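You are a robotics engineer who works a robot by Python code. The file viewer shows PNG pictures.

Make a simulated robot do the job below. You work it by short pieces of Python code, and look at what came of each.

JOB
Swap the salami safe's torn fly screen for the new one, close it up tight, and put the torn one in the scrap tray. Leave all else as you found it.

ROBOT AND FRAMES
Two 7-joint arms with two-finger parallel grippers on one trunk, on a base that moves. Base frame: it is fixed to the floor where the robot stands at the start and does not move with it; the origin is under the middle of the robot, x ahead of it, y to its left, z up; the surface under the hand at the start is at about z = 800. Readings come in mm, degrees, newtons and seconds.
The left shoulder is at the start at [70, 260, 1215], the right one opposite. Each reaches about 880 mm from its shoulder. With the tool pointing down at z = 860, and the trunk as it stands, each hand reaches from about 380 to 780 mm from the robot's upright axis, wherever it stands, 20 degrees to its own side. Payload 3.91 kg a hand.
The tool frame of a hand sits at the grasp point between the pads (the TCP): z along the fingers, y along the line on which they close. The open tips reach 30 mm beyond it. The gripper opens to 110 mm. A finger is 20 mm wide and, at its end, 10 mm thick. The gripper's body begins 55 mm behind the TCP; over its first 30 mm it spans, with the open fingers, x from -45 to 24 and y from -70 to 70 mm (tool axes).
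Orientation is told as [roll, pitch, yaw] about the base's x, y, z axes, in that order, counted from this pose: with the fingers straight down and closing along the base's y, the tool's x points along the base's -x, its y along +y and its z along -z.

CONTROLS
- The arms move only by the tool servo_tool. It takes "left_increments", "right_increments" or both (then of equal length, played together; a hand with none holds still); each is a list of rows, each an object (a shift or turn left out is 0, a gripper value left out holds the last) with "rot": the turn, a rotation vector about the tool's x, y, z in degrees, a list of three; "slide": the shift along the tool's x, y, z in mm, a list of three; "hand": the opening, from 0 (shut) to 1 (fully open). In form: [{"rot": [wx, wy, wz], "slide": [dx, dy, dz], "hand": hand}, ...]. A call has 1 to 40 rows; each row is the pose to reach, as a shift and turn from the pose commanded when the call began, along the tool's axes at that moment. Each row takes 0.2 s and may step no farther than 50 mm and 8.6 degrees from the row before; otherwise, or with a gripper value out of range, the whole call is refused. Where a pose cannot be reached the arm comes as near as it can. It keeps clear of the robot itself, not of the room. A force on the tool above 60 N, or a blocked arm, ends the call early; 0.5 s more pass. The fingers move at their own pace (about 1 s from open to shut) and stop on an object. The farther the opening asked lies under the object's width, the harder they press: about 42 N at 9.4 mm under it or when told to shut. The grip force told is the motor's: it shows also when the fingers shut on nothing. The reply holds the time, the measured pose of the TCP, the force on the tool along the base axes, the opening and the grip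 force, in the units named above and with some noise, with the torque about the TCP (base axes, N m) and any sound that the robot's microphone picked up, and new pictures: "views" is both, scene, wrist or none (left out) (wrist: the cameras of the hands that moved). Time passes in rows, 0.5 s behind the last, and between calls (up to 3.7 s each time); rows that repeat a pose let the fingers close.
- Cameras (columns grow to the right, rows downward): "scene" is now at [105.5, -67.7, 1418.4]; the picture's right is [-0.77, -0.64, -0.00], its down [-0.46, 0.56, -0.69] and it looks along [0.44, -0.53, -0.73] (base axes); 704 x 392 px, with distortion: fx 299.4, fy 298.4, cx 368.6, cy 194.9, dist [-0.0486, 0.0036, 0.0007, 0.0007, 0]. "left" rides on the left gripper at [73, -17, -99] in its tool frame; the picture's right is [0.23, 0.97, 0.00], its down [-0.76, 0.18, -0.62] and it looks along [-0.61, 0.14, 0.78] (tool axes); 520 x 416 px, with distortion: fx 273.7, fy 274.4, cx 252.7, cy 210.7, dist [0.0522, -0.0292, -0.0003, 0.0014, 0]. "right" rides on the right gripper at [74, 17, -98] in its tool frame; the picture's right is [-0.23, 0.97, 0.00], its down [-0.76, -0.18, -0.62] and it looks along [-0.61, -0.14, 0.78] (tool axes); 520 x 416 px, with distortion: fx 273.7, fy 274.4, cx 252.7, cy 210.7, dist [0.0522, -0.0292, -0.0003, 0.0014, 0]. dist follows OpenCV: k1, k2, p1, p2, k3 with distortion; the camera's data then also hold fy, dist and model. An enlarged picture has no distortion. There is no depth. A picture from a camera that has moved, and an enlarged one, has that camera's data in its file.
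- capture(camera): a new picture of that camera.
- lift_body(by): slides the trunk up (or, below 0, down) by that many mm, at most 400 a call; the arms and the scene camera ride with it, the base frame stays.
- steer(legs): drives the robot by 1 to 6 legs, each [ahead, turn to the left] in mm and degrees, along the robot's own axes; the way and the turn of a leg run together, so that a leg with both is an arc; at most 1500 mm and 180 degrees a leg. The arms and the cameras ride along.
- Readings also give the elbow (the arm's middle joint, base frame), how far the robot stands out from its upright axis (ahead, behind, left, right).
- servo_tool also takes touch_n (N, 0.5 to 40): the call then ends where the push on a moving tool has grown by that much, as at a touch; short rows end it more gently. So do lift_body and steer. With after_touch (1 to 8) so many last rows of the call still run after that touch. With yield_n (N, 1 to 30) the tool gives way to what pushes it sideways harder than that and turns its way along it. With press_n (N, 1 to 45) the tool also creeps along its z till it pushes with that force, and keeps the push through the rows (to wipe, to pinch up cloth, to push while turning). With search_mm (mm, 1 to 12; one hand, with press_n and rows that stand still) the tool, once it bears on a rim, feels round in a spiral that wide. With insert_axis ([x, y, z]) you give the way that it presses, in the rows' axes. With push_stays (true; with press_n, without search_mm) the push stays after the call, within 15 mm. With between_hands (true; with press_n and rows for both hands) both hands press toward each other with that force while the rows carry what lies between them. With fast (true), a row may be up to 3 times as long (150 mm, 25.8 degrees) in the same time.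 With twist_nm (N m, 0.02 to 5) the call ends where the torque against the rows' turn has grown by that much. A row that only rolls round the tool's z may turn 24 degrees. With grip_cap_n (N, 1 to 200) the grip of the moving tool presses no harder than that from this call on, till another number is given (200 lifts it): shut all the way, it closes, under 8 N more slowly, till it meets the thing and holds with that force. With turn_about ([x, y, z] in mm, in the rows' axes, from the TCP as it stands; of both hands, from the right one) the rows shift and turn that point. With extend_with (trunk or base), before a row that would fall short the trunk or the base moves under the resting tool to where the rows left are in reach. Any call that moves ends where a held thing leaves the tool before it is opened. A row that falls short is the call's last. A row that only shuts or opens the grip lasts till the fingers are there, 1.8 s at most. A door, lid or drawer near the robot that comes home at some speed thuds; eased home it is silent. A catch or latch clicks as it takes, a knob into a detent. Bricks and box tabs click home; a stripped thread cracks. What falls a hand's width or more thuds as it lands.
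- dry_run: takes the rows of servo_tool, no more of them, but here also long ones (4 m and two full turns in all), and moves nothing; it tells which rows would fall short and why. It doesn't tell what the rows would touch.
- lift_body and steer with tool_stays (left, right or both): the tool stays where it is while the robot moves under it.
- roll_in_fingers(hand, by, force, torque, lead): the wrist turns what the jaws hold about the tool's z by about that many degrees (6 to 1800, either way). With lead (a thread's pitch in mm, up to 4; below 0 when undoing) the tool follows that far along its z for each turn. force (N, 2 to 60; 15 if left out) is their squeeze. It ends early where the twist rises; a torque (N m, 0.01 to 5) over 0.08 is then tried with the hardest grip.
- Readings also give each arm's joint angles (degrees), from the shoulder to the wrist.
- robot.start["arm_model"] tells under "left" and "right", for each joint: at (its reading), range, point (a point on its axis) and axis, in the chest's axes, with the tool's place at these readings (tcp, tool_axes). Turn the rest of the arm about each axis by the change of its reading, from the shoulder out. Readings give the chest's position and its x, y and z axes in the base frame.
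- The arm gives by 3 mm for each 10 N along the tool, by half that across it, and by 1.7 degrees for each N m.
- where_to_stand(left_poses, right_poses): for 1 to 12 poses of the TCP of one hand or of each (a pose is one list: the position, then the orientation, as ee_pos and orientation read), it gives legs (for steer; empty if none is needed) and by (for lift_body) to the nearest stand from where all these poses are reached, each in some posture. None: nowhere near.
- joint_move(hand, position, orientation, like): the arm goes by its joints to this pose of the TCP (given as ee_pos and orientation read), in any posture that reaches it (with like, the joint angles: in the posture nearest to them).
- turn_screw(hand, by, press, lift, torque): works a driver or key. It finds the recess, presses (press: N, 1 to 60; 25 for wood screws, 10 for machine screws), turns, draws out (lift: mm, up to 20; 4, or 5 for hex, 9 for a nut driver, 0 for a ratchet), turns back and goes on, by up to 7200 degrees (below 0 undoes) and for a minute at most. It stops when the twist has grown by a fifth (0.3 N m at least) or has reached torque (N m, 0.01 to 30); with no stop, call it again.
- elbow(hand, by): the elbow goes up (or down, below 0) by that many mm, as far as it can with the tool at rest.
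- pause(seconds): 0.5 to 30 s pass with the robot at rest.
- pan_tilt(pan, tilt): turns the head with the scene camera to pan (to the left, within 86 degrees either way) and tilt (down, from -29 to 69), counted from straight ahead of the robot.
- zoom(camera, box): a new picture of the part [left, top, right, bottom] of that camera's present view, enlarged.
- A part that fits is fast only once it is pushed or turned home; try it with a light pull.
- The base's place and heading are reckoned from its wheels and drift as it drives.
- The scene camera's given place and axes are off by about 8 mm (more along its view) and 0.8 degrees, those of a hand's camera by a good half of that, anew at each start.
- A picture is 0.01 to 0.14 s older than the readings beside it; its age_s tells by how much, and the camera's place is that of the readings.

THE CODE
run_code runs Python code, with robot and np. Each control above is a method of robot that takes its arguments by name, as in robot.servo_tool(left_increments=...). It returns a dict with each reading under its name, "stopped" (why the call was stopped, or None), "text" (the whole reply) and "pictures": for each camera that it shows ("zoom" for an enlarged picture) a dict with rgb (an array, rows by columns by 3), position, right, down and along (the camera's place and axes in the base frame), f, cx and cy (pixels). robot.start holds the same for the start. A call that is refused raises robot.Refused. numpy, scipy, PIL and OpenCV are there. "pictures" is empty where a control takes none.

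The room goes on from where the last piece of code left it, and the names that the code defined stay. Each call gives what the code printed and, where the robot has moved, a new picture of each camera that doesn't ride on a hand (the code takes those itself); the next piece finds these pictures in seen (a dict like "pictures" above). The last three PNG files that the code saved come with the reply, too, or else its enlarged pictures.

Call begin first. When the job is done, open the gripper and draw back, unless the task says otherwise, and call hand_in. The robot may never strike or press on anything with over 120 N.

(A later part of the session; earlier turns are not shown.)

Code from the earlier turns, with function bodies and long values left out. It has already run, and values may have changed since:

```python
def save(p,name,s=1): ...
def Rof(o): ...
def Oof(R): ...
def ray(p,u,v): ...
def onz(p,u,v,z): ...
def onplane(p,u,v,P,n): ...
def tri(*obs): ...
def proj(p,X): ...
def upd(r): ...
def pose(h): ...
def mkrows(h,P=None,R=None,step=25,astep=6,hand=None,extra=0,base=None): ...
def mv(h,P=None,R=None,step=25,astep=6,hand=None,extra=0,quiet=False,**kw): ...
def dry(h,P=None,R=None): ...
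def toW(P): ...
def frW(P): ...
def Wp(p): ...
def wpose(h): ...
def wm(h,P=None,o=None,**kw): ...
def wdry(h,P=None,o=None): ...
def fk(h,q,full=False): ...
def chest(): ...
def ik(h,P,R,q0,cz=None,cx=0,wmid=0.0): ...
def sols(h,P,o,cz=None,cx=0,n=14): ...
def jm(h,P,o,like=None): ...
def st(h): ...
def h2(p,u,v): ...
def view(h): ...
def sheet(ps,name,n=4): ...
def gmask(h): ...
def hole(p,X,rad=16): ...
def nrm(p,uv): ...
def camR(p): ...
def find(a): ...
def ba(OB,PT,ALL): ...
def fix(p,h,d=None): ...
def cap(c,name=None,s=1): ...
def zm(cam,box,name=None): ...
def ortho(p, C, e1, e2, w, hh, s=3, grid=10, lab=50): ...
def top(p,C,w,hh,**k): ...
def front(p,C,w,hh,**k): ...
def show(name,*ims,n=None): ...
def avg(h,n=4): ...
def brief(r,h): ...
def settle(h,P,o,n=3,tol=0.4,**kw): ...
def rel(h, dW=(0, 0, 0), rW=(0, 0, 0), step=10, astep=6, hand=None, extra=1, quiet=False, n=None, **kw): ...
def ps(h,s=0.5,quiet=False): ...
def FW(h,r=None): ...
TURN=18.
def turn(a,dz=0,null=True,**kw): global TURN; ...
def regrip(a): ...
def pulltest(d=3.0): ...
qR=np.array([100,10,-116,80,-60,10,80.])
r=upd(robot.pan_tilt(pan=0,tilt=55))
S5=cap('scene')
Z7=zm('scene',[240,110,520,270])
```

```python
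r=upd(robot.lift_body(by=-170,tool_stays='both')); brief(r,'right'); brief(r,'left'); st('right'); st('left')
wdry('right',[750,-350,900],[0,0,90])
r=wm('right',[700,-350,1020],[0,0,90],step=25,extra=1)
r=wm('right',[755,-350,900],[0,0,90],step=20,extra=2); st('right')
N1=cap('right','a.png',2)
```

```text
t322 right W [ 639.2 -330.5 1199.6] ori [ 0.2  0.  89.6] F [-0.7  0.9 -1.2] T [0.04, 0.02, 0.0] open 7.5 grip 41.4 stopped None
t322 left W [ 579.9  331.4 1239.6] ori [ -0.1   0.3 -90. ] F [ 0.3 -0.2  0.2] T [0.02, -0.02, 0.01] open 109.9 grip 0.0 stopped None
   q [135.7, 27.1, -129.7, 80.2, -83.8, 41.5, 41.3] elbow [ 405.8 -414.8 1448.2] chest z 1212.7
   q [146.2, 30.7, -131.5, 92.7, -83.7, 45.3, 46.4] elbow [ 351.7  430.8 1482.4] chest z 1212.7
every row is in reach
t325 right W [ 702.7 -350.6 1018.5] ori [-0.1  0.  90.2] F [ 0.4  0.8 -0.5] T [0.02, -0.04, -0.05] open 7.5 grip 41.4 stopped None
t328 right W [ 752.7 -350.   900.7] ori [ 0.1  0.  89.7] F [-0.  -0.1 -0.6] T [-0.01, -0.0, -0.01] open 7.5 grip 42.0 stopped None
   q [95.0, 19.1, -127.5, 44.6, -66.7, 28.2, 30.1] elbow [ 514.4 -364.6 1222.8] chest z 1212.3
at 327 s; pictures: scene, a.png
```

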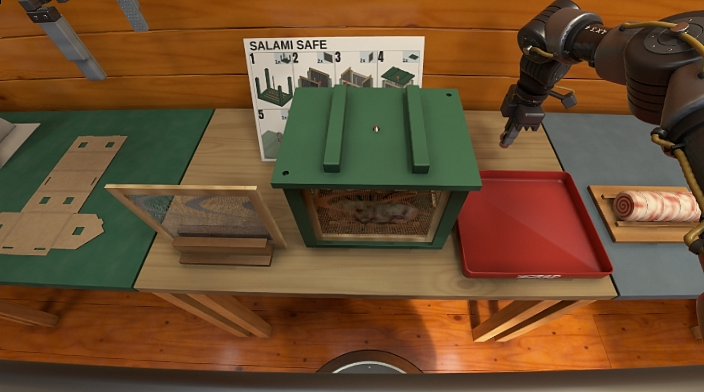

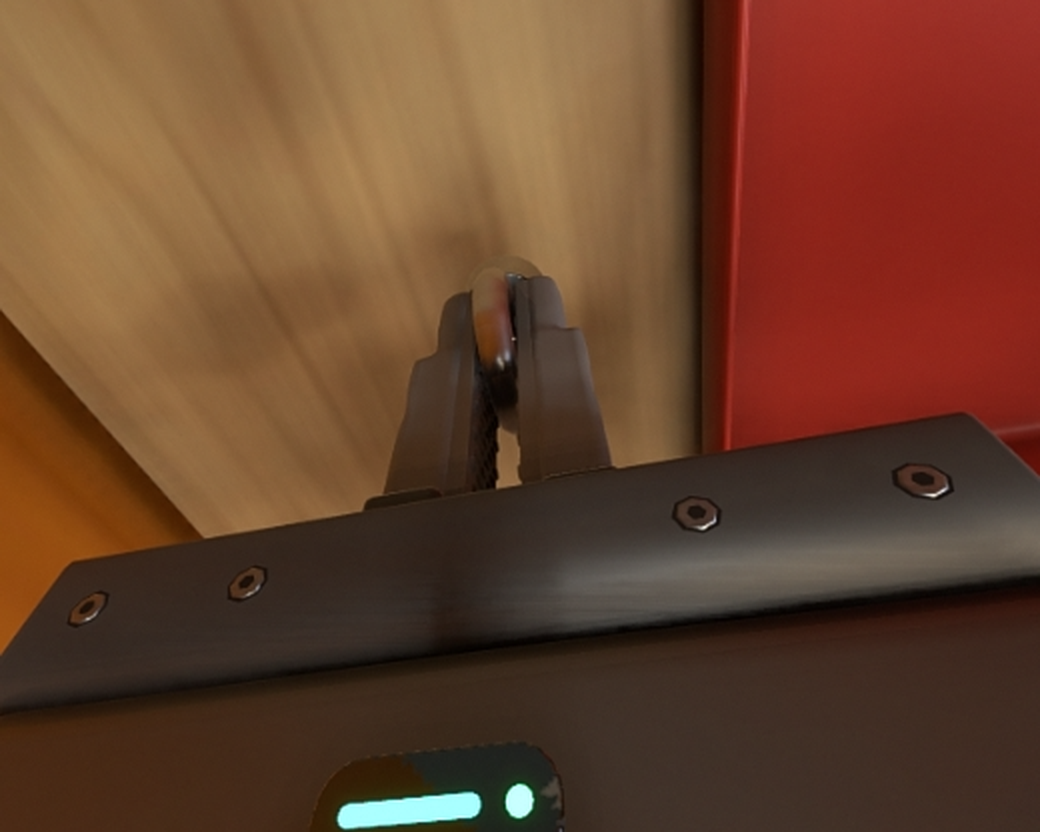

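```python
r=rel('right',(0,0,-35),step=6,extra=2,touch_n=4)
r=rel('right',(0,0,-30),step=1,extra=1,touch_n=2.5)
ps('right',1.0)
Zs=zm('scene',[470,120,550,175],'a.png')
```

```text
t329 right W [ 752.3 -351.1  864.7] ori [ 0.1  0.1 89.6] F [ 0.3  0.3 -1.4] T [0.02, -0.02, 0.0] open 7.5 grip 41.5 stopped None
t335 right W [ 753.2 -350.4  844. ] ori [ 0.2  0.  89.7] F [-0.2 -0.3 -0.2] T [0.02, 0.03, -0.02] open 7.5 grip 42.3 stopped stopped in row 25 (right hand): the force on the tool changed by as much as was asked; the commanded pose now lies on the row's line, as far along as the tool got
t336 right W [ 753.2 -350.4  844. ] ori [ 0.2  0.  89.7] F [-0.1  0.1  0.6] T [0.02, 0.05, 0.04] open 7.5 grip 42.0 stopped None
at 336 s; pictures: scene, a.png
```

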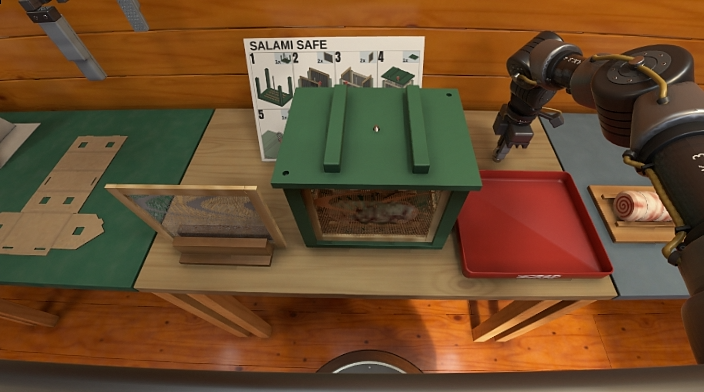

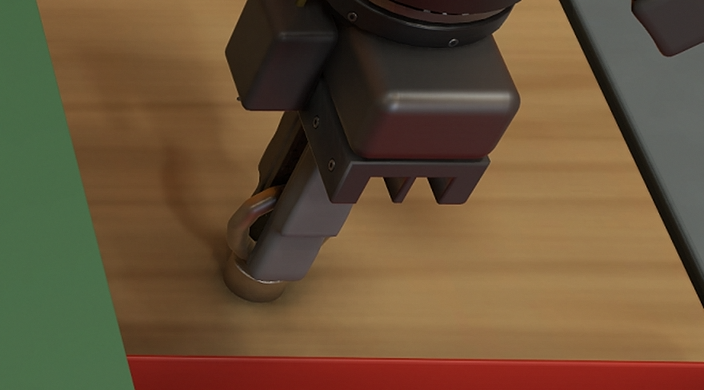

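```python
rel('right',(0,0,-0.4),extra=2)
NUTP=wpose('right'); N2=cap('right'); N2z=zm('right',[200,100,320,230])
rel('right',hand=0.11,extra=2); rel('right',hand=0.4,extra=3)
N3=cap('right'); N3z=zm('right',[200,100,320,230])
rel('right',(0,0,70),step=8,extra=2)
N4z=zm('scene',[470,120,550,175])
show('a.png',N2z['rgb'],N3z['rgb'],N4z['rgb'])
r=wm('right',[640,-380,1150],[0,0,90],step=25,extra=1)
r=upd(robot.lift_body(by=100,tool_stays='both')); brief(r,'right'); brief(r,'left'); st('right'); st('left')
```

```text
t337 right W [ 753.2 -350.4  844. ] ori [ 0.2  0.  89.7] F [-0.5 -0.   0.6] T [0.01, 0.0, 0.01] open 7.5 grip 42.2 stopped None
t338 right W [ 752.4 -350.4  841.9] ori [ 0.2  0.  89.7] F [-0.1 -0.1  0.6] T [-0.0, 0.01, 0.0] open 12.5 grip 0.0 stopped None
t339 right W [ 752.  -350.5  843.9] ori [ 0.2  0.  89.7] F [0.1 0.  0.2] T [-0.02, -0.0, 0.02] open 43.5 grip 0.1 stopped None
t341 right W [ 751.9 -350.9  913.9] ori [ 0.2  0.  89.7] F [0.  0.1 0.2] T [-0.01, 0.02, -0.01] open 43.5 grip 0.0 stopped None
t344 right W [ 639.2 -378.7 1153. ] ori [-0.1  0.  90.1] F [-0.9 -0.3  0.3] T [-0.0, 0.01, -0.01] open 43.5 grip 0.2 stopped None
t346 right W [ 639.2 -379.3 1149.6] ori [ 0.   0.  90.1] F [0.4 0.6 0.1] T [0.0, 0.0, -0.02] open 43.5 grip 0.1 stopped None
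t346 left W [ 581.   331.2 1238.1] ori [ -0.2   0.3 -90. ] F [0.1 0.5 0.3] T [0.0, 0.0, 0.0] open 109.9 grip 0.1 stopped None
   q [123.9, 37.5, -132.8, 90.7, -69.1, 26.0, 47.9] elbow [ 419.  -471.3 1470.2] chest z 1313.3
   q [136.9, 37.2, -129.2, 104.3, -74.6, 32.9, 58.7] elbow [ 379.2  467.4 1531.7] chest z 1313.3
at 346 s; pictures: scene
```

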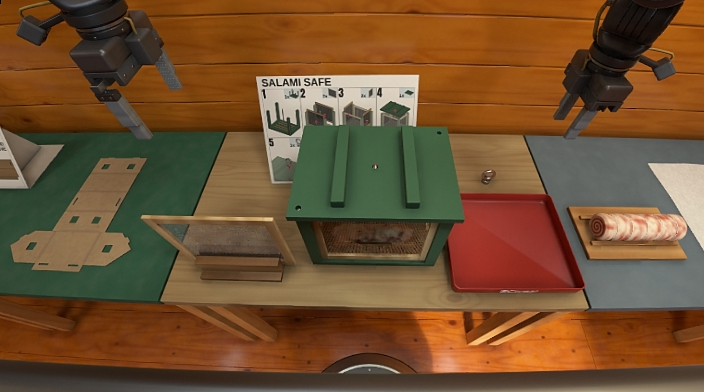

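View /workdir/runs/start0/a.png

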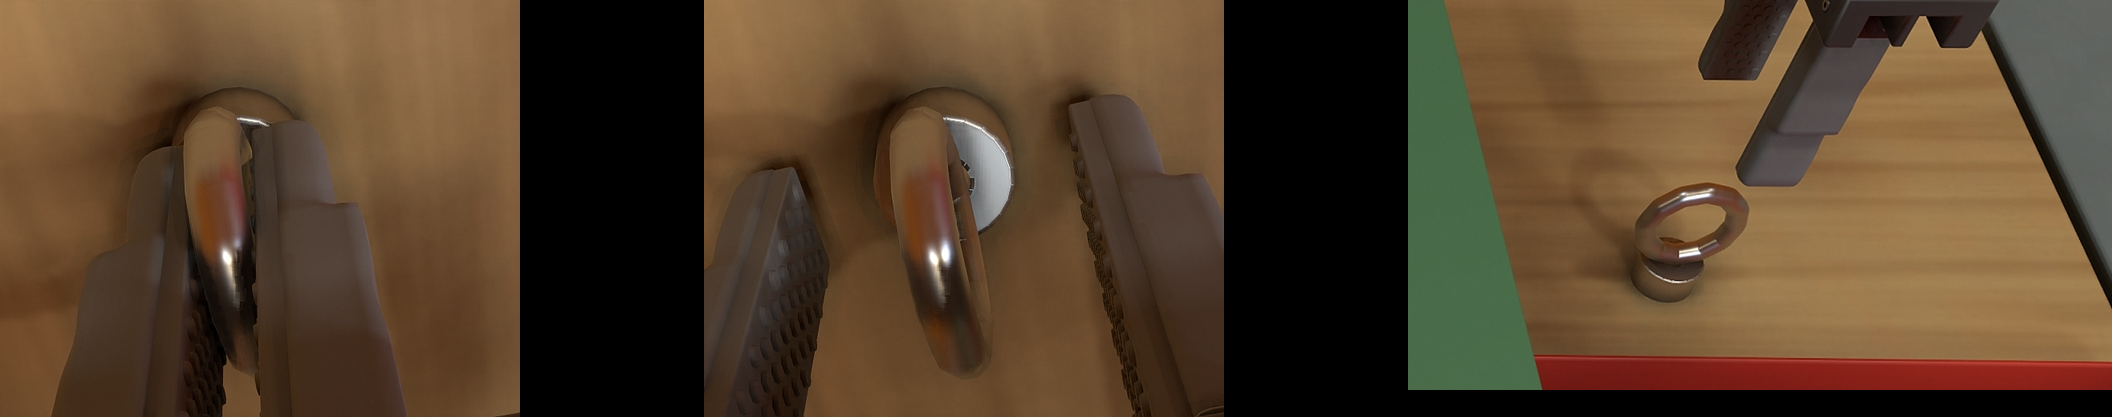

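```python
r=wm('left',[640,460,1220],[0,0,-90],step=25,extra=1); ps('left',quiet=True); C1=cap('left')
r=wm('left',[660,400,1220],[0,0,180],step=25,extra=1); ps('left',quiet=True); C2=cap('left')
r=wm('left',[593,56,1200],[0,0,180],step=25,extra=1); ps('left'); C3=cap('left'); st('left')
S6=cap('scene')
show('s1.png',top(C1,[680,420,800],600,560,s=.9,grid=20,lab=100),top(C2,[680,420,800],600,560,s=.9,grid=20,lab=100),top(S6,[680,420,800],600,560,s=.9,grid=20,lab=100))
show('s2.png',top(C3,[593,20,1054],280,280,s=2.5),top(C3,[593,20,1072],280,280,s=2.5))
```

```text
t349 left W [ 639.6  459.1 1220.3] ori [  0.1   0.1 -90.1] F [ 0.5  0.5 -0.1] T [0.01, -0.02, 0.0] open 109.9 grip 0.0 stopped None
t353 left W [ 659.6  400.6 1221.8] ori [  -0.1    0.  -179.8] F [-0.7  0.4  0.2] T [0.03, -0.01, -0.01] open 109.9 grip 0.1 stopped None
t357 left W [ 591.5   57.6 1197.4] ori [  0.2   0.  179.9] F [-0.5  0.1  0.9] T [-0.01, 0.01, 0.01] open 109.9 grip 0.1 stopped None
t358 left W [ 590.2   57.1 1197.6] ori [  0.2   0.  179.8] F [-0.1 -0.3  0.2] T [-0.02, -0.01, 0.03] open 109.9 grip 0.1 stopped None
   q [124.3, 5.7, -114.3, 94.9, -66.4, 32.3, -1.5] elbow [ 468.3  268.  1513.4] chest z 1312.5
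at 358 s; pictures: scene, s1.png, s2.png
```

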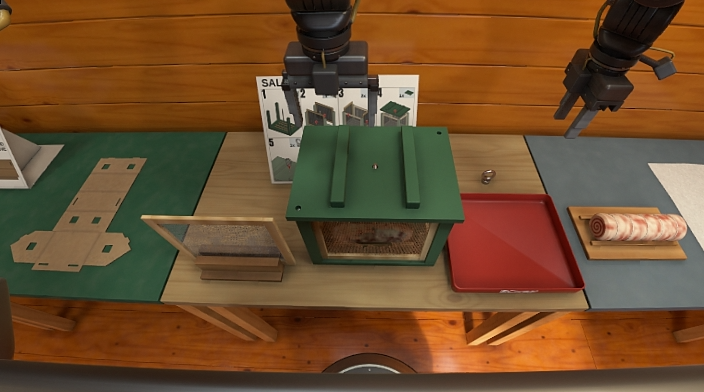

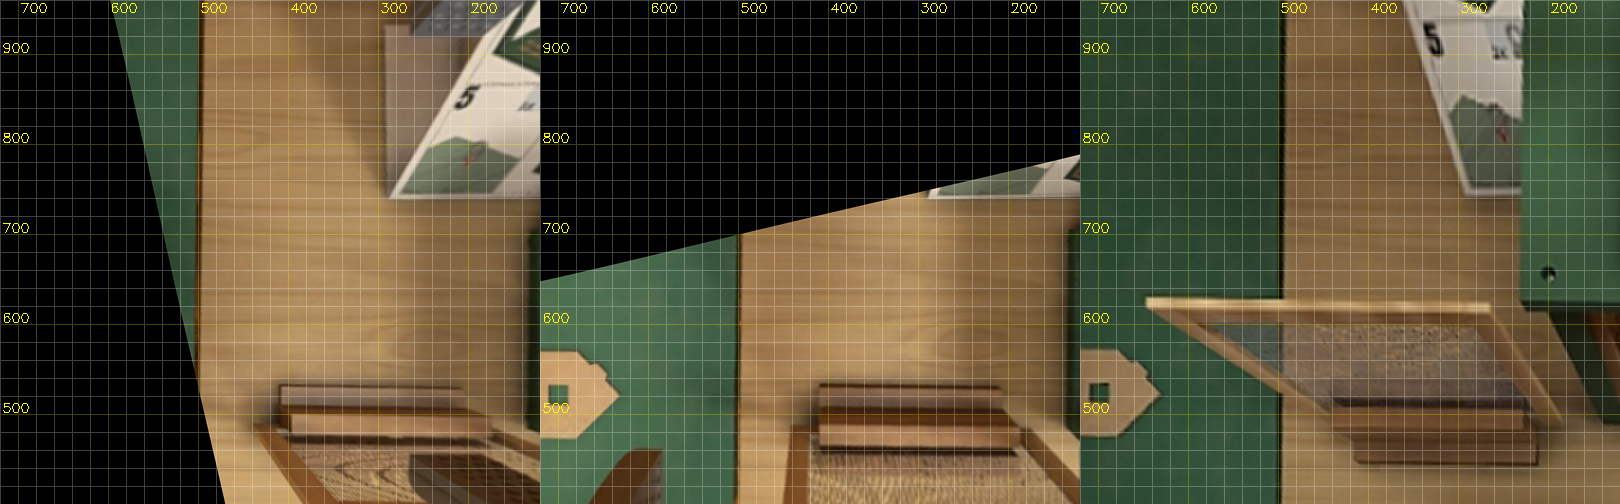

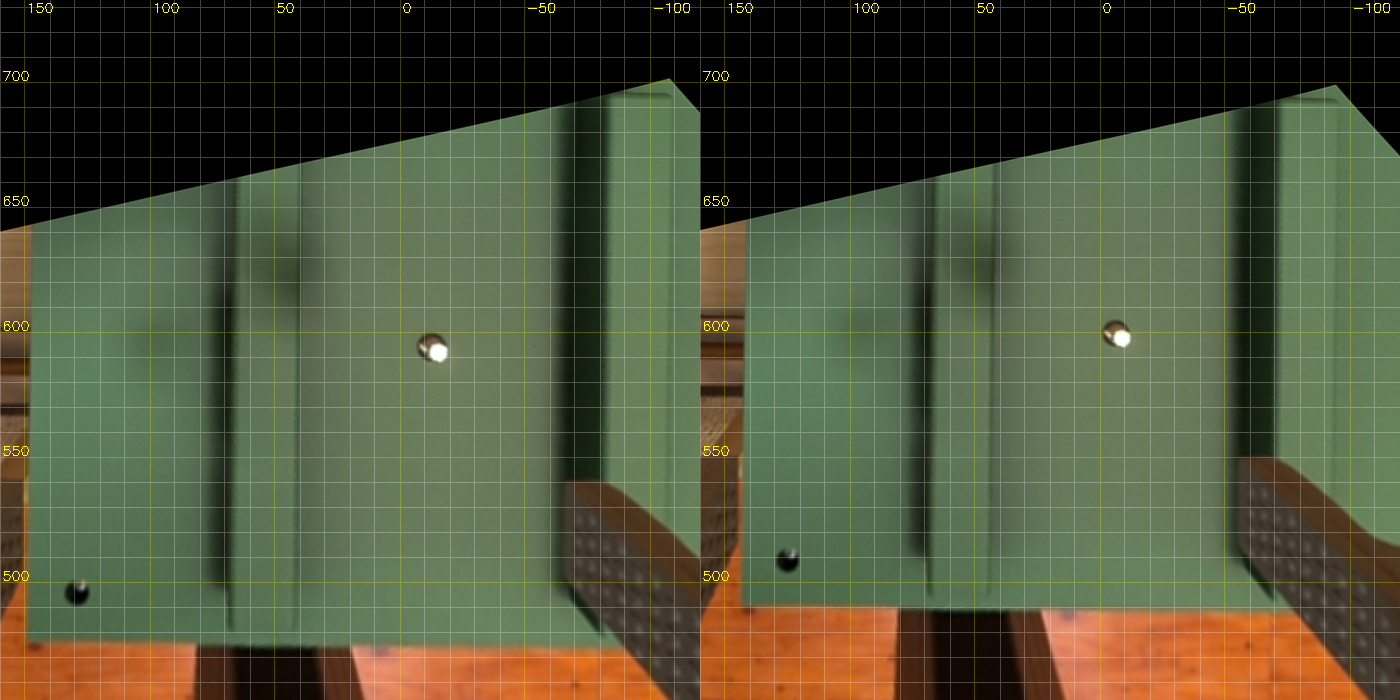

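```python
r=wm('left',[594,55,1120],[0,0,179.4],step=15,extra=2,hand=0.45); ps('left')
r=wm('left',[594,55,1086],[0,0,179.4],step=3,extra=2,touch_n=4); ps('left',1.0)
D1=cap('left'); Zs=zm('scene',[290,120,410,200])
show('a.png',D1['rgb'],Zs['rgb'])
```

```text
t359 left W [ 595.8   54.1 1122.8] ori [  0.1  -0.1 179.3] F [ 0.1 -0.1 -0.5] T [0.03, 0.0, 0.0] open 49.3 grip 0.1 stopped None
t360 left W [ 596.    54.  1122.8] ori [  0.1  -0.1 179.3] F [-0.1  0.2 -0.2] T [-0.02, -0.01, -0.02] open 49.3 grip 0.1 stopped None
t363 left W [ 593.4   54.3 1085.6] ori [  0.1  -0.1 179.3] F [ 0.4 -0.1 -0.2] T [0.0, 0.05, 0.0] open 49.3 grip 0.1 stopped None
t364 left W [ 593.3   54.2 1085.7] ori [  0.1  -0.1 179.3] F [-0.1  0.2 -0.1] T [0.0, -0.01, 0.0] open 49.3 grip 0.1 stopped None
at 364 s; pictures: scene, a.png
```

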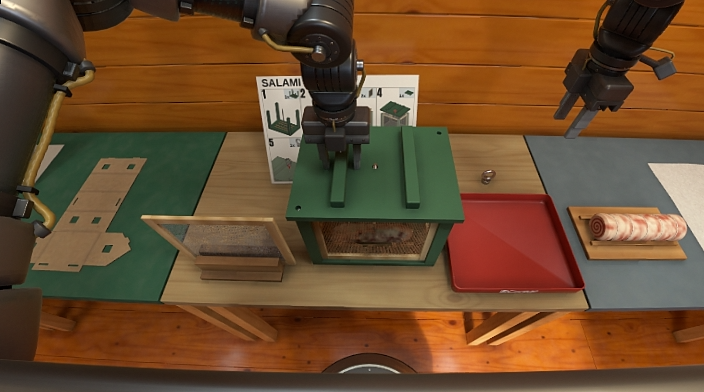

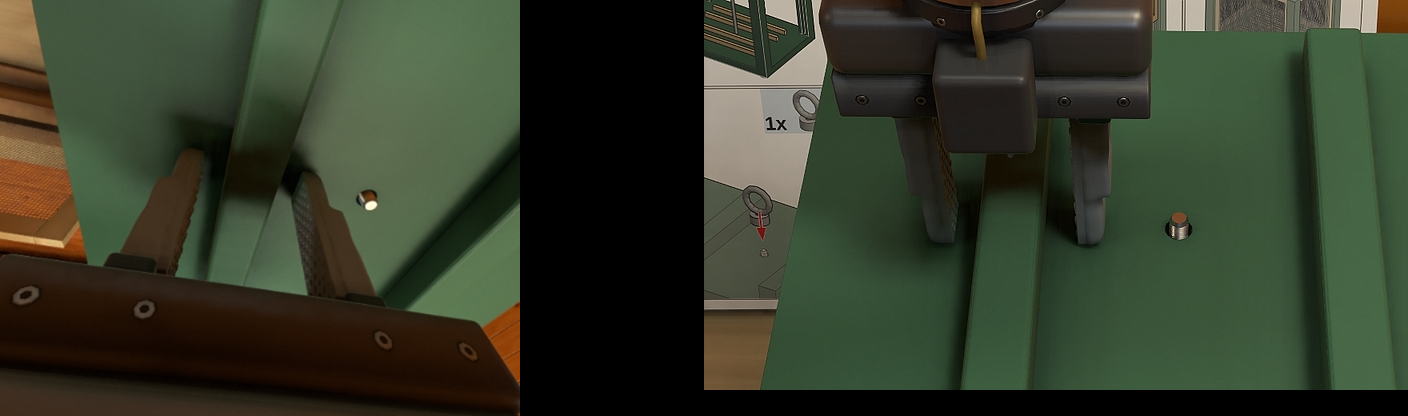

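```python
rel('left',(0,0.5,-1.2),extra=2)
rel('left',hand=0.0,extra=4); ps('left',1.0)
ROOF0=wpose('left'); D2=cap('left'); D2z=zm('left',[325,165,405,229]); SR0=zm('scene',[275,115,475,235])
for i in range(4):
    r=rel('left',(0,0,2.5),step=1,extra=2)
    if FW('left')[2]<-14: break
D3z=zm('left',[325,165,405,229]); SR1=zm('scene',[275,115,475,235])
show('s1.png',D2z['rgb'],D3z['rgb'],SR0['rgb'],SR1['rgb'],n=2)
```

```text
t365 left W [ 594.    53.7 1085.1] ori [  0.1  -0.1 179.3] F [ 0.1  0.4 -0.2] T [0.01, 0.04, -0.01] open 49.3 grip 0.0 stopped None
t366 left W [ 592.7   54.2 1084.4] ori [  0.    0.2 179.3] F [0.4 0.1 0.8] T [0.02, 0.07, -0.01] open 24.8 grip 41.8 stopped None
t367 left W [ 592.7   54.2 1084.4] ori [  0.    0.2 179.3] F [0.7 0.1 0.9] T [0.02, 0.08, 0.0] open 24.8 grip 42.1 stopped None
t368 left W [ 594.7   54.9 1084.7] ori [ -0.2   0.1 179.2] F [-0.4  0.  -4.1] T [0.05, 0.09, -0.02] open 24.8 grip 42.1 stopped None
t370 left W [ 592.8   55.1 1086.6] ori [ -0.6   0.3 179.3] F [-0.  -0.2 -5.2] T [0.36, -0.01, -0.04] open 24.8 grip 41.9 stopped None
t371 left W [ 594.9   54.6 1089.8] ori [ -0.6   0.3 179.3] F [ 0.3 -0.1 -5.3] T [0.37, -0.03, 0.02] open 24.8 grip 42.1 stopped None
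t372 left W [ 594.6   55.5 1090.9] ori [ -0.6   0.3 179.3] F [ 0.1  0.4 -5.3] T [0.38, -0.02, 0.01] open 24.8 grip 42.4 stopped None
at 372 s; pictures: scene, s1.png
```

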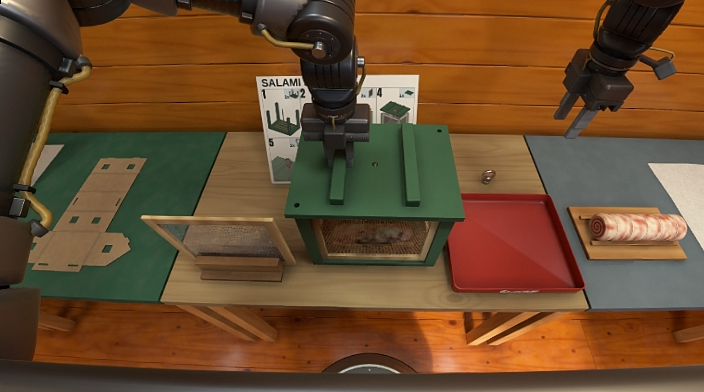

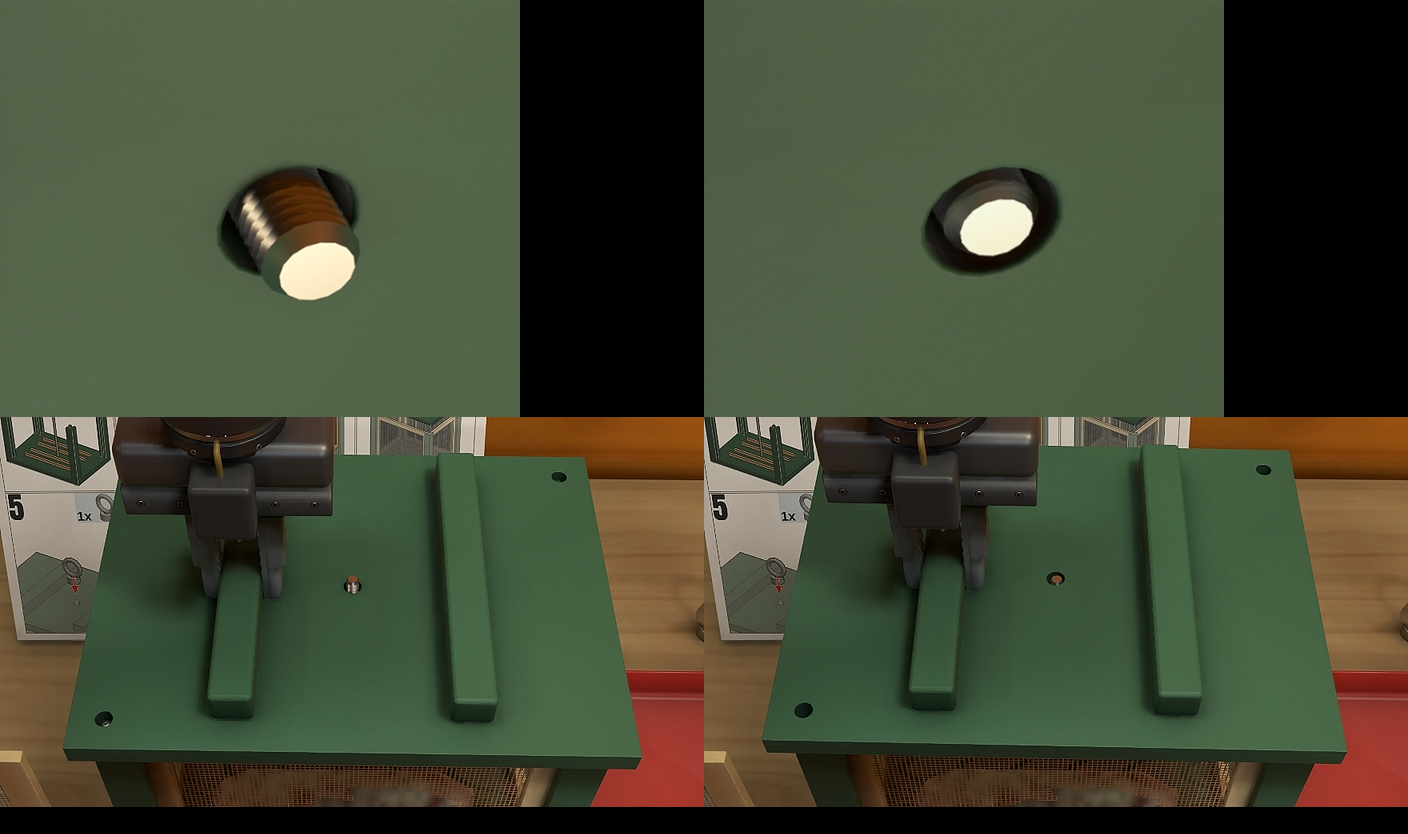

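```python
REF=[]
for dz in(8,8,10):
    r=rel('left',(0,0,dz),step=2,extra=2,touch_n=6); assert not r['stopped']
    REF.append((wpose('left'),zm('left',[325,165,405,229]),zm('scene',[275,115,475,235])))
r=rel('left',(0,0,65),step=6,extra=2)
show('s1.png',*[x[1]['rgb'] for x in REF])
cap('left','s2.png')
```

```text
t373 left W [ 593.6   54.2 1101.9] ori [ -0.1   0.4 179.2] F [-0.9 -0.5 -2.4] T [0.02, -0.07, 0.0] open 24.8 grip 42.0 stopped None
t375 left W [ 594.    54.3 1109.8] ori [ -0.4   0.3 179.1] F [-1.  -0.5 -4.8] T [0.22, 0.02, -0.28] open 24.8 grip 41.8 stopped None
t376 left W [ 594.1   53.8 1120.3] ori [  0.2   0.3 179.3] F [ 0.7 -3.3 -5.3] T [0.01, -0.08, -0.23] open 24.9 grip 41.8 stopped None
t378 left W [ 593.7   52.9 1137.6] ori [  0.    0.3 179.7] F [ 0.2 -0.4 -0.2] T [0.01, 0.02, -0.01] open 0.0 grip 31.1 stopped stopped in row 5 (left hand): the held thing left the tool; the commanded pose is now the measured one
at 378 s; pictures: scene, s1.png, s2.png
```

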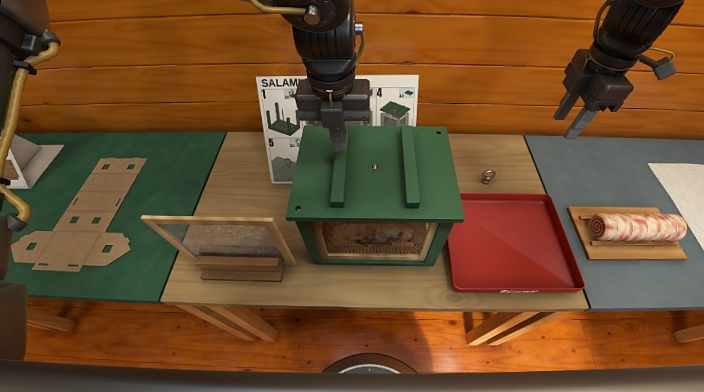

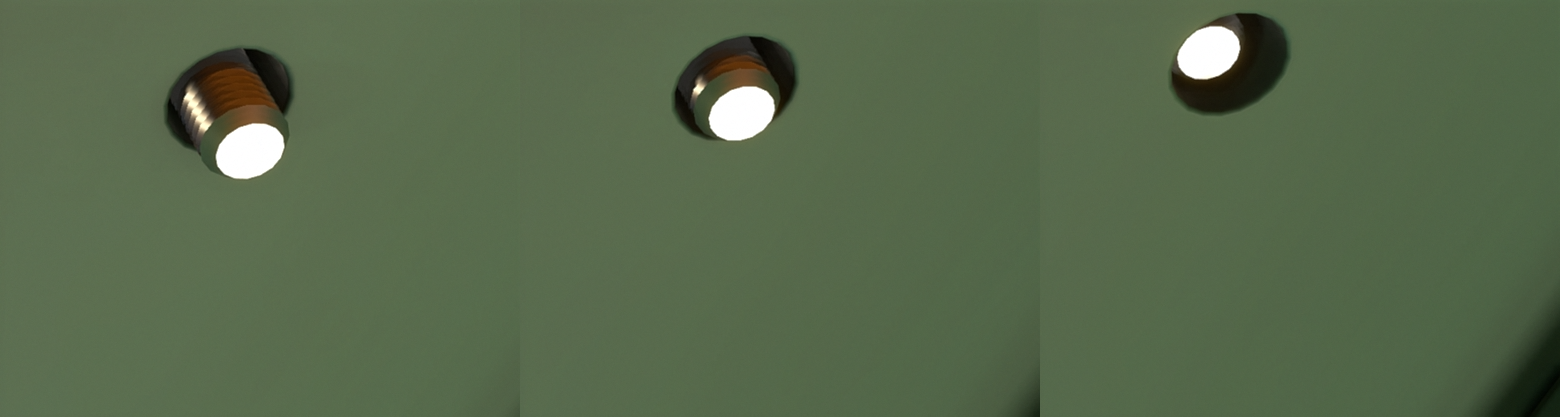

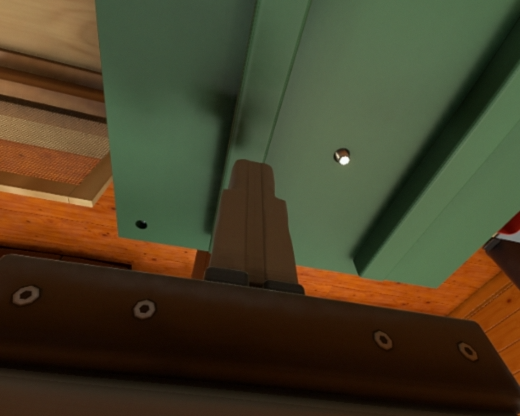

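```python
print(r['text'][:900])
Znow=zm('scene',[275,115,475,235])
show('s1.png',*[x[2]['rgb'] for x in REF],Znow['rgb'],n=2)
Zf=zm('scene',[275,190,475,280],'s2.png')
```

```text
clock: 377.5
left_ee_pos: [524.7, -344.6, 1137.6]
left_orientation: [0.0, 0.3, 170.7]
left_ft_force: [0.1, -0.4, -0.2]
left_wrist_torque: [0.01, 0.02, -0.01]
left_opening: 0.0
left_grip_force: 31.1
left_joint angles: [118.3, 4.9, -117.0, 96.5, -62.5, 25.1, 0.7]
left_elbow: [454.3, -119.1, 1481.1]
right_ee_pos: [502.6, -777.7, 1150.2]
right_orientation: [0.0, 0.0, 81.1]
right_ft_force: [0.5, 0.6, -0.5]
right_wrist_torque: [0.0, 0.01, 0.05]
right_opening: 43.5
right_grip_force: 0.1
right_joint angles: [123.9, 37.5, -132.8, 90.6, -69.2, 26.0, 47.8]
right_elbow: [271.9, -837.1, 1471.1]
left joints allow a turn about the tool's z of: [180.0, -170.0]
trunk travel left (down, up): [-823.0, 117.0]
robot x, y, heading: [6.9, -318.5, -9.2]
stands out: [617.0, 284.0, 333.0, 557.0]
chest position: [7.6, -320.7, 1311.7]
chest axes: [[0.9878, -0.1559, -0.0004], [0.1559, 0.9878, 0.0004], [0.0003, -0.00
at 378 s; pictures: s1.png, s2.png
```

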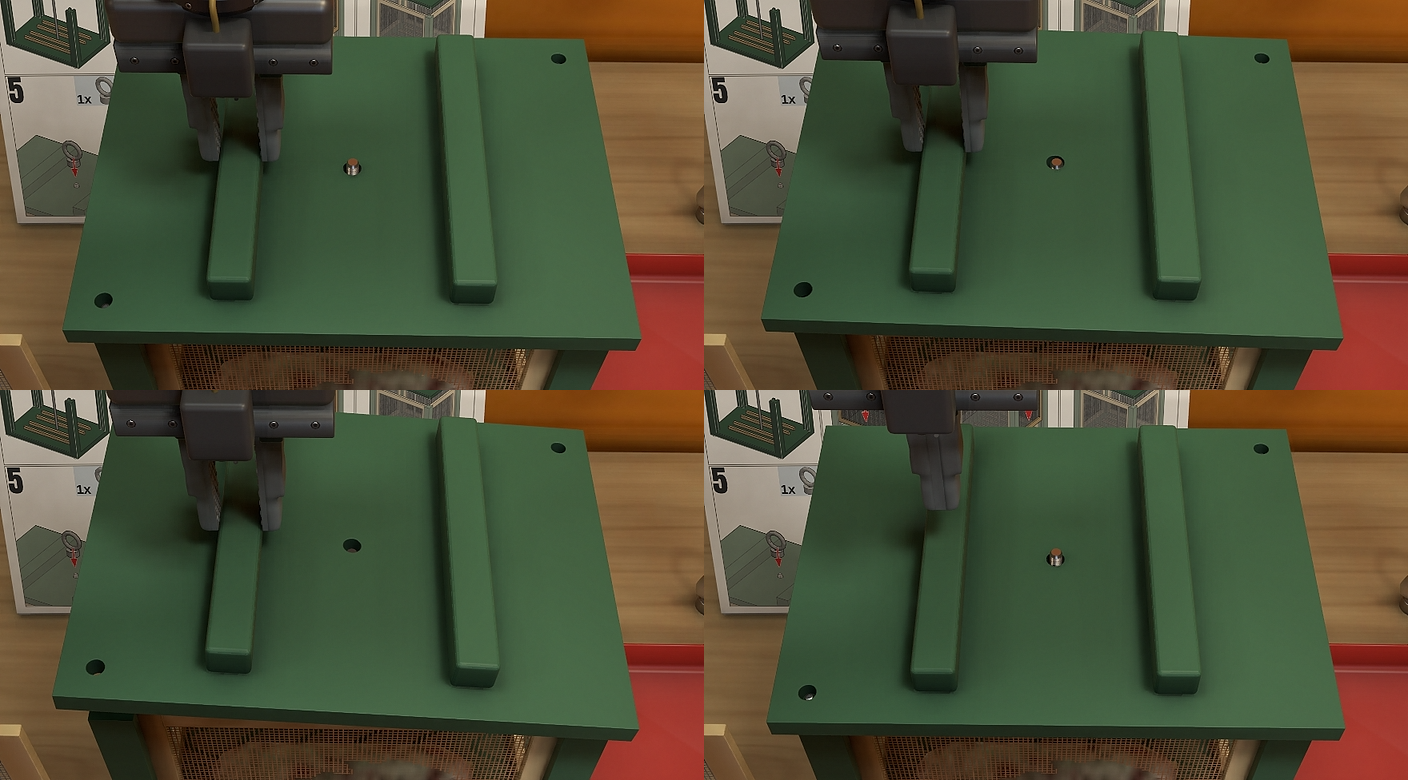

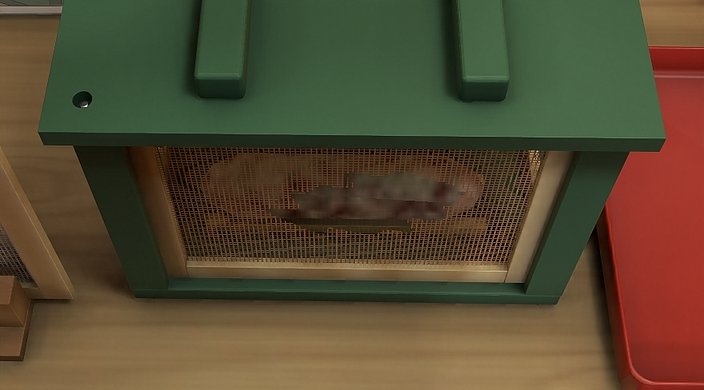

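```python
r=wm('left',[593.5,-12.8,1125],[0,0,179.4],step=15,extra=4,hand=0.68); ps('left')
r=wm('left',[593.5,-12.8,1100],[0,0,179.4],step=3,extra=2,touch_n=4); ps('left',1.0)
Zs=zm('scene',[330,125,420,185]); D4=cap('left')
show('s1.png',Zs['rgb'],D4['rgb'])
show('s2.png',front(Zs,[583.5,-13,1085],170,90,s=6,grid=5,lab=10))
```

```text
t380 left W [ 592.9   -9.9 1126.8] ori [  0.    0.3 179.7] F [0.3 0.1 0.1] T [0.0, 0.04, 0.0] open 74.9 grip 0.1 stopped None
t380 left W [ 593.    -9.8 1126.8] ori [  0.    0.3 179.7] F [-0.2  0.3  0.2] T [0.04, 0.03, -0.01] open 74.9 grip 0.2 stopped None
t383 left W [ 593.9  -14.2 1099.5] ori [  0.   -0.2 179.2] F [0.3 0.1 0. ] T [0.0, 0.0, 0.0] open 74.9 grip 0.0 stopped None
t384 left W [ 594.   -14.  1099.7] ori [  0.   -0.2 179.2] F [ 0.4  0.  -0.3] T [0.04, 0.01, -0.02] open 74.9 grip 0.1 stopped None
at 384 s; pictures: scene, s1.png, s2.png
```

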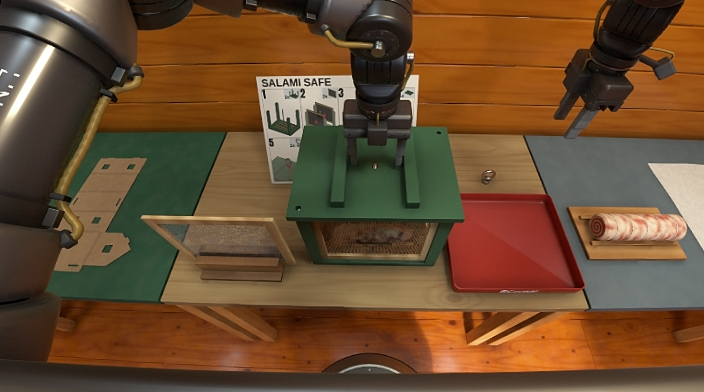

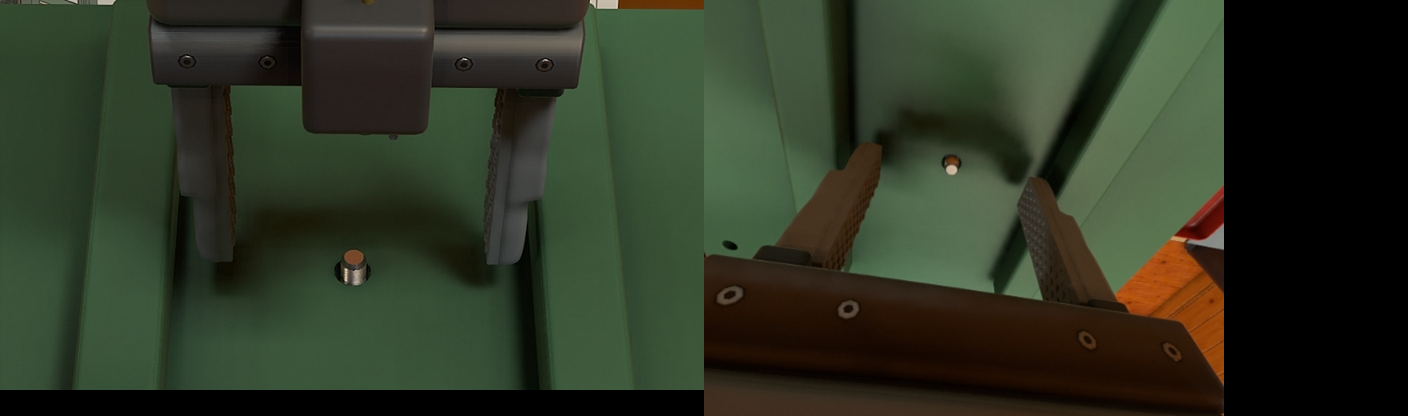

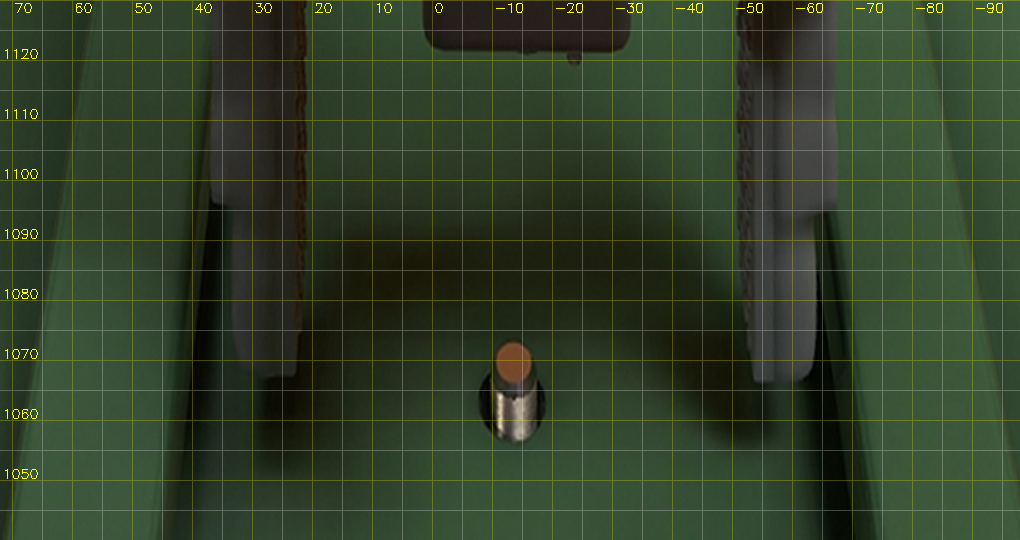

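```python
r=rel('left',(0,1,-15),step=2,extra=2,touch_n=4)
rel('left',hand=0.78,extra=2)
rel('left',hand=0.86,extra=3)
rel('left',hand=1.0,extra=4); ps('left',1.0)
ROOF0=wpose('left'); D2=cap('left'); D2z=zm('left',[205,145,295,217])
for i in range(3):
    r=rel('left',(0,0,2.5),step=1,extra=2)
ps('left',3.0)
D3z=zm('left',[205,145,295,217]); SR1=zm('scene',[275,115,475,235])
show('s1.png',D2z['rgb'],D3z['rgb'],SR1['rgb'],n=3)
```

```text
t386 left W [ 593.3  -13.2 1083.6] ori [  0.   -0.2 179.2] F [0.2 0.  0.3] T [0.02, -0.03, -0.01] open 74.9 grip 0.0 stopped None
t387 left W [ 593.4  -13.5 1083.6] ori [ -0.1  -0.2 179.2] F [-0.   0.3  0.3] T [0.02, -0.02, 0.02] open 86.0 grip 0.1 stopped None
t388 left W [ 593.5  -13.4 1083.7] ori [ -0.1  -0.1 179.2] F [0.2 0.6 0.9] T [0.05, -0.02, 0.04] open 91.0 grip 0.0 stopped None
t394 left W [ 593.5  -13.3 1083.7] ori [  0.   -0.1 179.2] F [-0.3 -0.   0.4] T [0.25, 0.01, 0.0] open 94.0 grip 0.1 stopped None
t396 left W [ 593.5  -13.3 1083.7] ori [  0.   -0.1 179.2] F [-0.2 -0.2  0.6] T [0.29, -0.0, -0.02] open 94.0 grip 0.0 stopped None
t399 left W [ 593.7  -13.2 1084. ] ori [  0.1  -0.1 179.1] F [-0.8 -0.4 -4.8] T [0.17, -0.0, -0.05] open 94.0 grip 0.1 stopped None
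t400 left W [ 594.   -11.7 1086.8] ori [  0.4  -0.4 179. ] F [-1.3  0.5 -5.7] T [0.05, 0.08, -0.08] open 94.0 grip 0.1 stopped None
t402 left W [ 594.6  -12.6 1089.2] ori [  0.4  -0.4 179. ] F [-1.9  0.1 -5.6] T [0.09, 0.12, -0.09] open 94.0 grip 0.0 stopped None
t406 left W [ 594.6  -12.5 1089.2] ori [  0.4  -0.4 179. ] F [-1.7 -0.1 -5.3] T [0.03, 0.1, -0.1] open 94.0 grip 0.1 stopped None
at 408 s; pictures: scene
```

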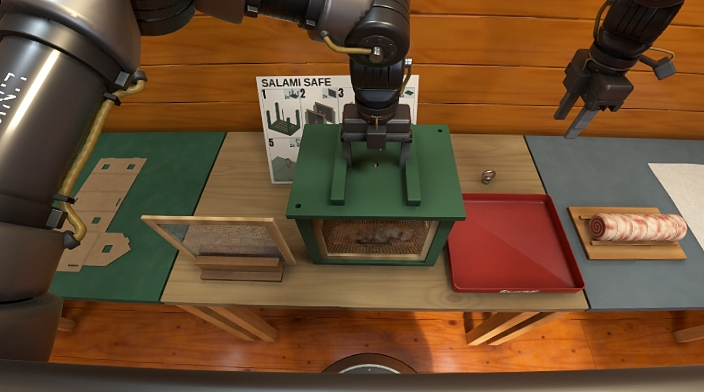

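```python
for i in range(3):
    rel('left',(0,0,8),step=8,extra=1,quiet=True); rel('left',(0,0,-8),step=8,extra=1,quiet=True)
r=rel('left',(0,0,8),step=2,extra=2,touch_n=6)
ps('left',5.0)
D4z=zm('left',[205,145,295,217]); SR2=zm('scene',[275,115,475,235])
show('s1.png',D2z['rgb'],D3z['rgb'],D4z['rgb'],n=3); save(SR2,'s2.png')
```

```text
t419 left W [ 594.1  -12.8 1097.4] ori [  0.3  -0.2 179.2] F [ 0.1  0.1 -5.3] T [0.02, -0.05, 0.01] open 94.0 grip 0.1 stopped None
t424 left W [ 594.1  -12.8 1097.4] ori [  0.3  -0.2 179.2] F [ 0.   0.1 -5.4] T [0.02, -0.02, 0.0] open 94.0 grip 0.1 stopped None
at 427 s; pictures: scene, s1.png, s2.png
```

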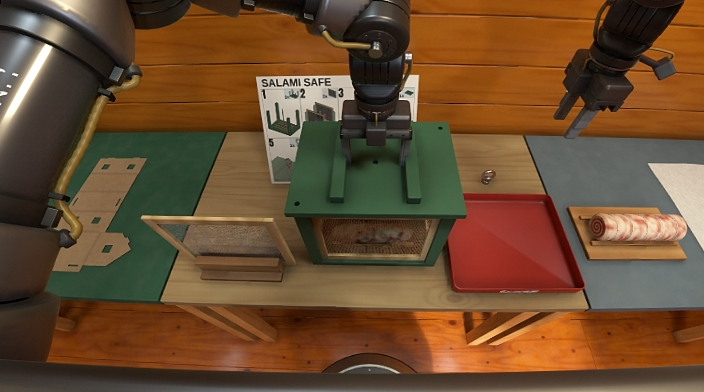

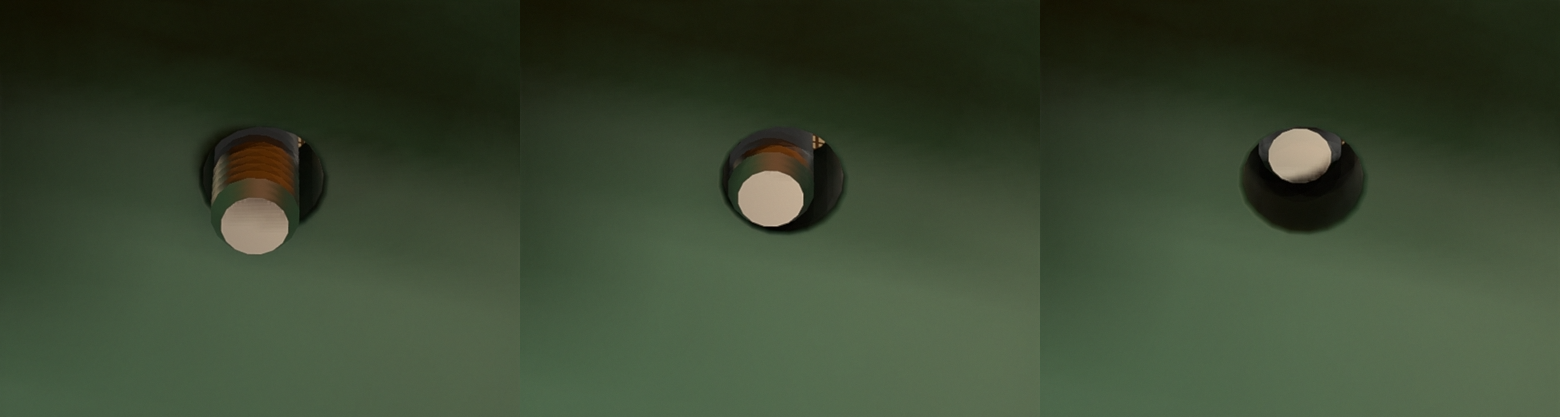

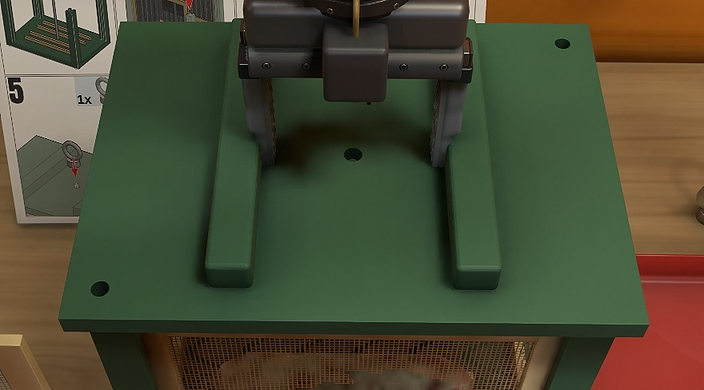

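```python
REF=[(wpose('left'),D4z,SR2)]
for dz in(8,8):
    r=rel('left',(0,0,dz),step=2,extra=2,touch_n=6); assert not r['stopped']
    REF.append((wpose('left'),zm('left',[205,145,295,217]),zm('scene',[275,115,475,235])))
r=rel('left',(0,0,35),step=5,extra=2); assert not r['stopped'] and FW('left')[2]<-4
D5z=zm('left',[205,145,295,217])
def smooth(h,dW,n,rW=(0,0,0),**kw):
    p,R=wpose(h); d=R.T@np.array(dW,float); w=R.T@np.array(rW,float)
    s=[(1-np.cos(np.pi*i/n))/2 for i in range(1,n+1)]+[1,1]
    r=upd(robot.servo_tool(**{h+'_increments':[{'slide':(d*x).tolist(),'rot':(w*x).tolist()} for x in s]},**kw)); brief(r,h); return r
r=smooth('left',(0,500,0),36); st('left')
D6z=zm('left',[205,145,295,217])
show('s1.png',REF[2][1]['rgb'],D5z['rgb'],D6z['rgb'],n=3)
```

```text
t430 left W [ 594.1  -12.6 1105.8] ori [  0.3  -0.2 179.2] F [-0.  -0.  -5.5] T [0.02, -0.01, 0.0] open 94.0 grip 0.0 stopped None
t434 left W [ 593.2  -12.3 1113.3] ori [  0.3  -0.2 179.2] F [-0.1  0.  -5.4] T [0.03, -0.02, -0.02] open 94.0 grip 0.0 stopped None
t438 left W [ 594.4  -12.4 1147.9] ori [  0.4  -0.4 179.1] F [ 0.1  0.1 -5.5] T [0.01, -0.03, 0.0] open 94.0 grip 0.0 stopped None
t447 left W [ 595.2  488.9 1149.6] ori [  0.5  -0.3 179.2] F [-0.1 -0.1 -5.4] T [-0.01, -0.03, 0.04] open 94.0 grip 0.0 stopped None
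   q [129.7, 50.3, -138.8, 90.1, -73.8, 24.5, -58.2] elbow [ 362.3  536.6 1457.7] chest z 1311.8
at 449 s; pictures: scene, s1.png
```

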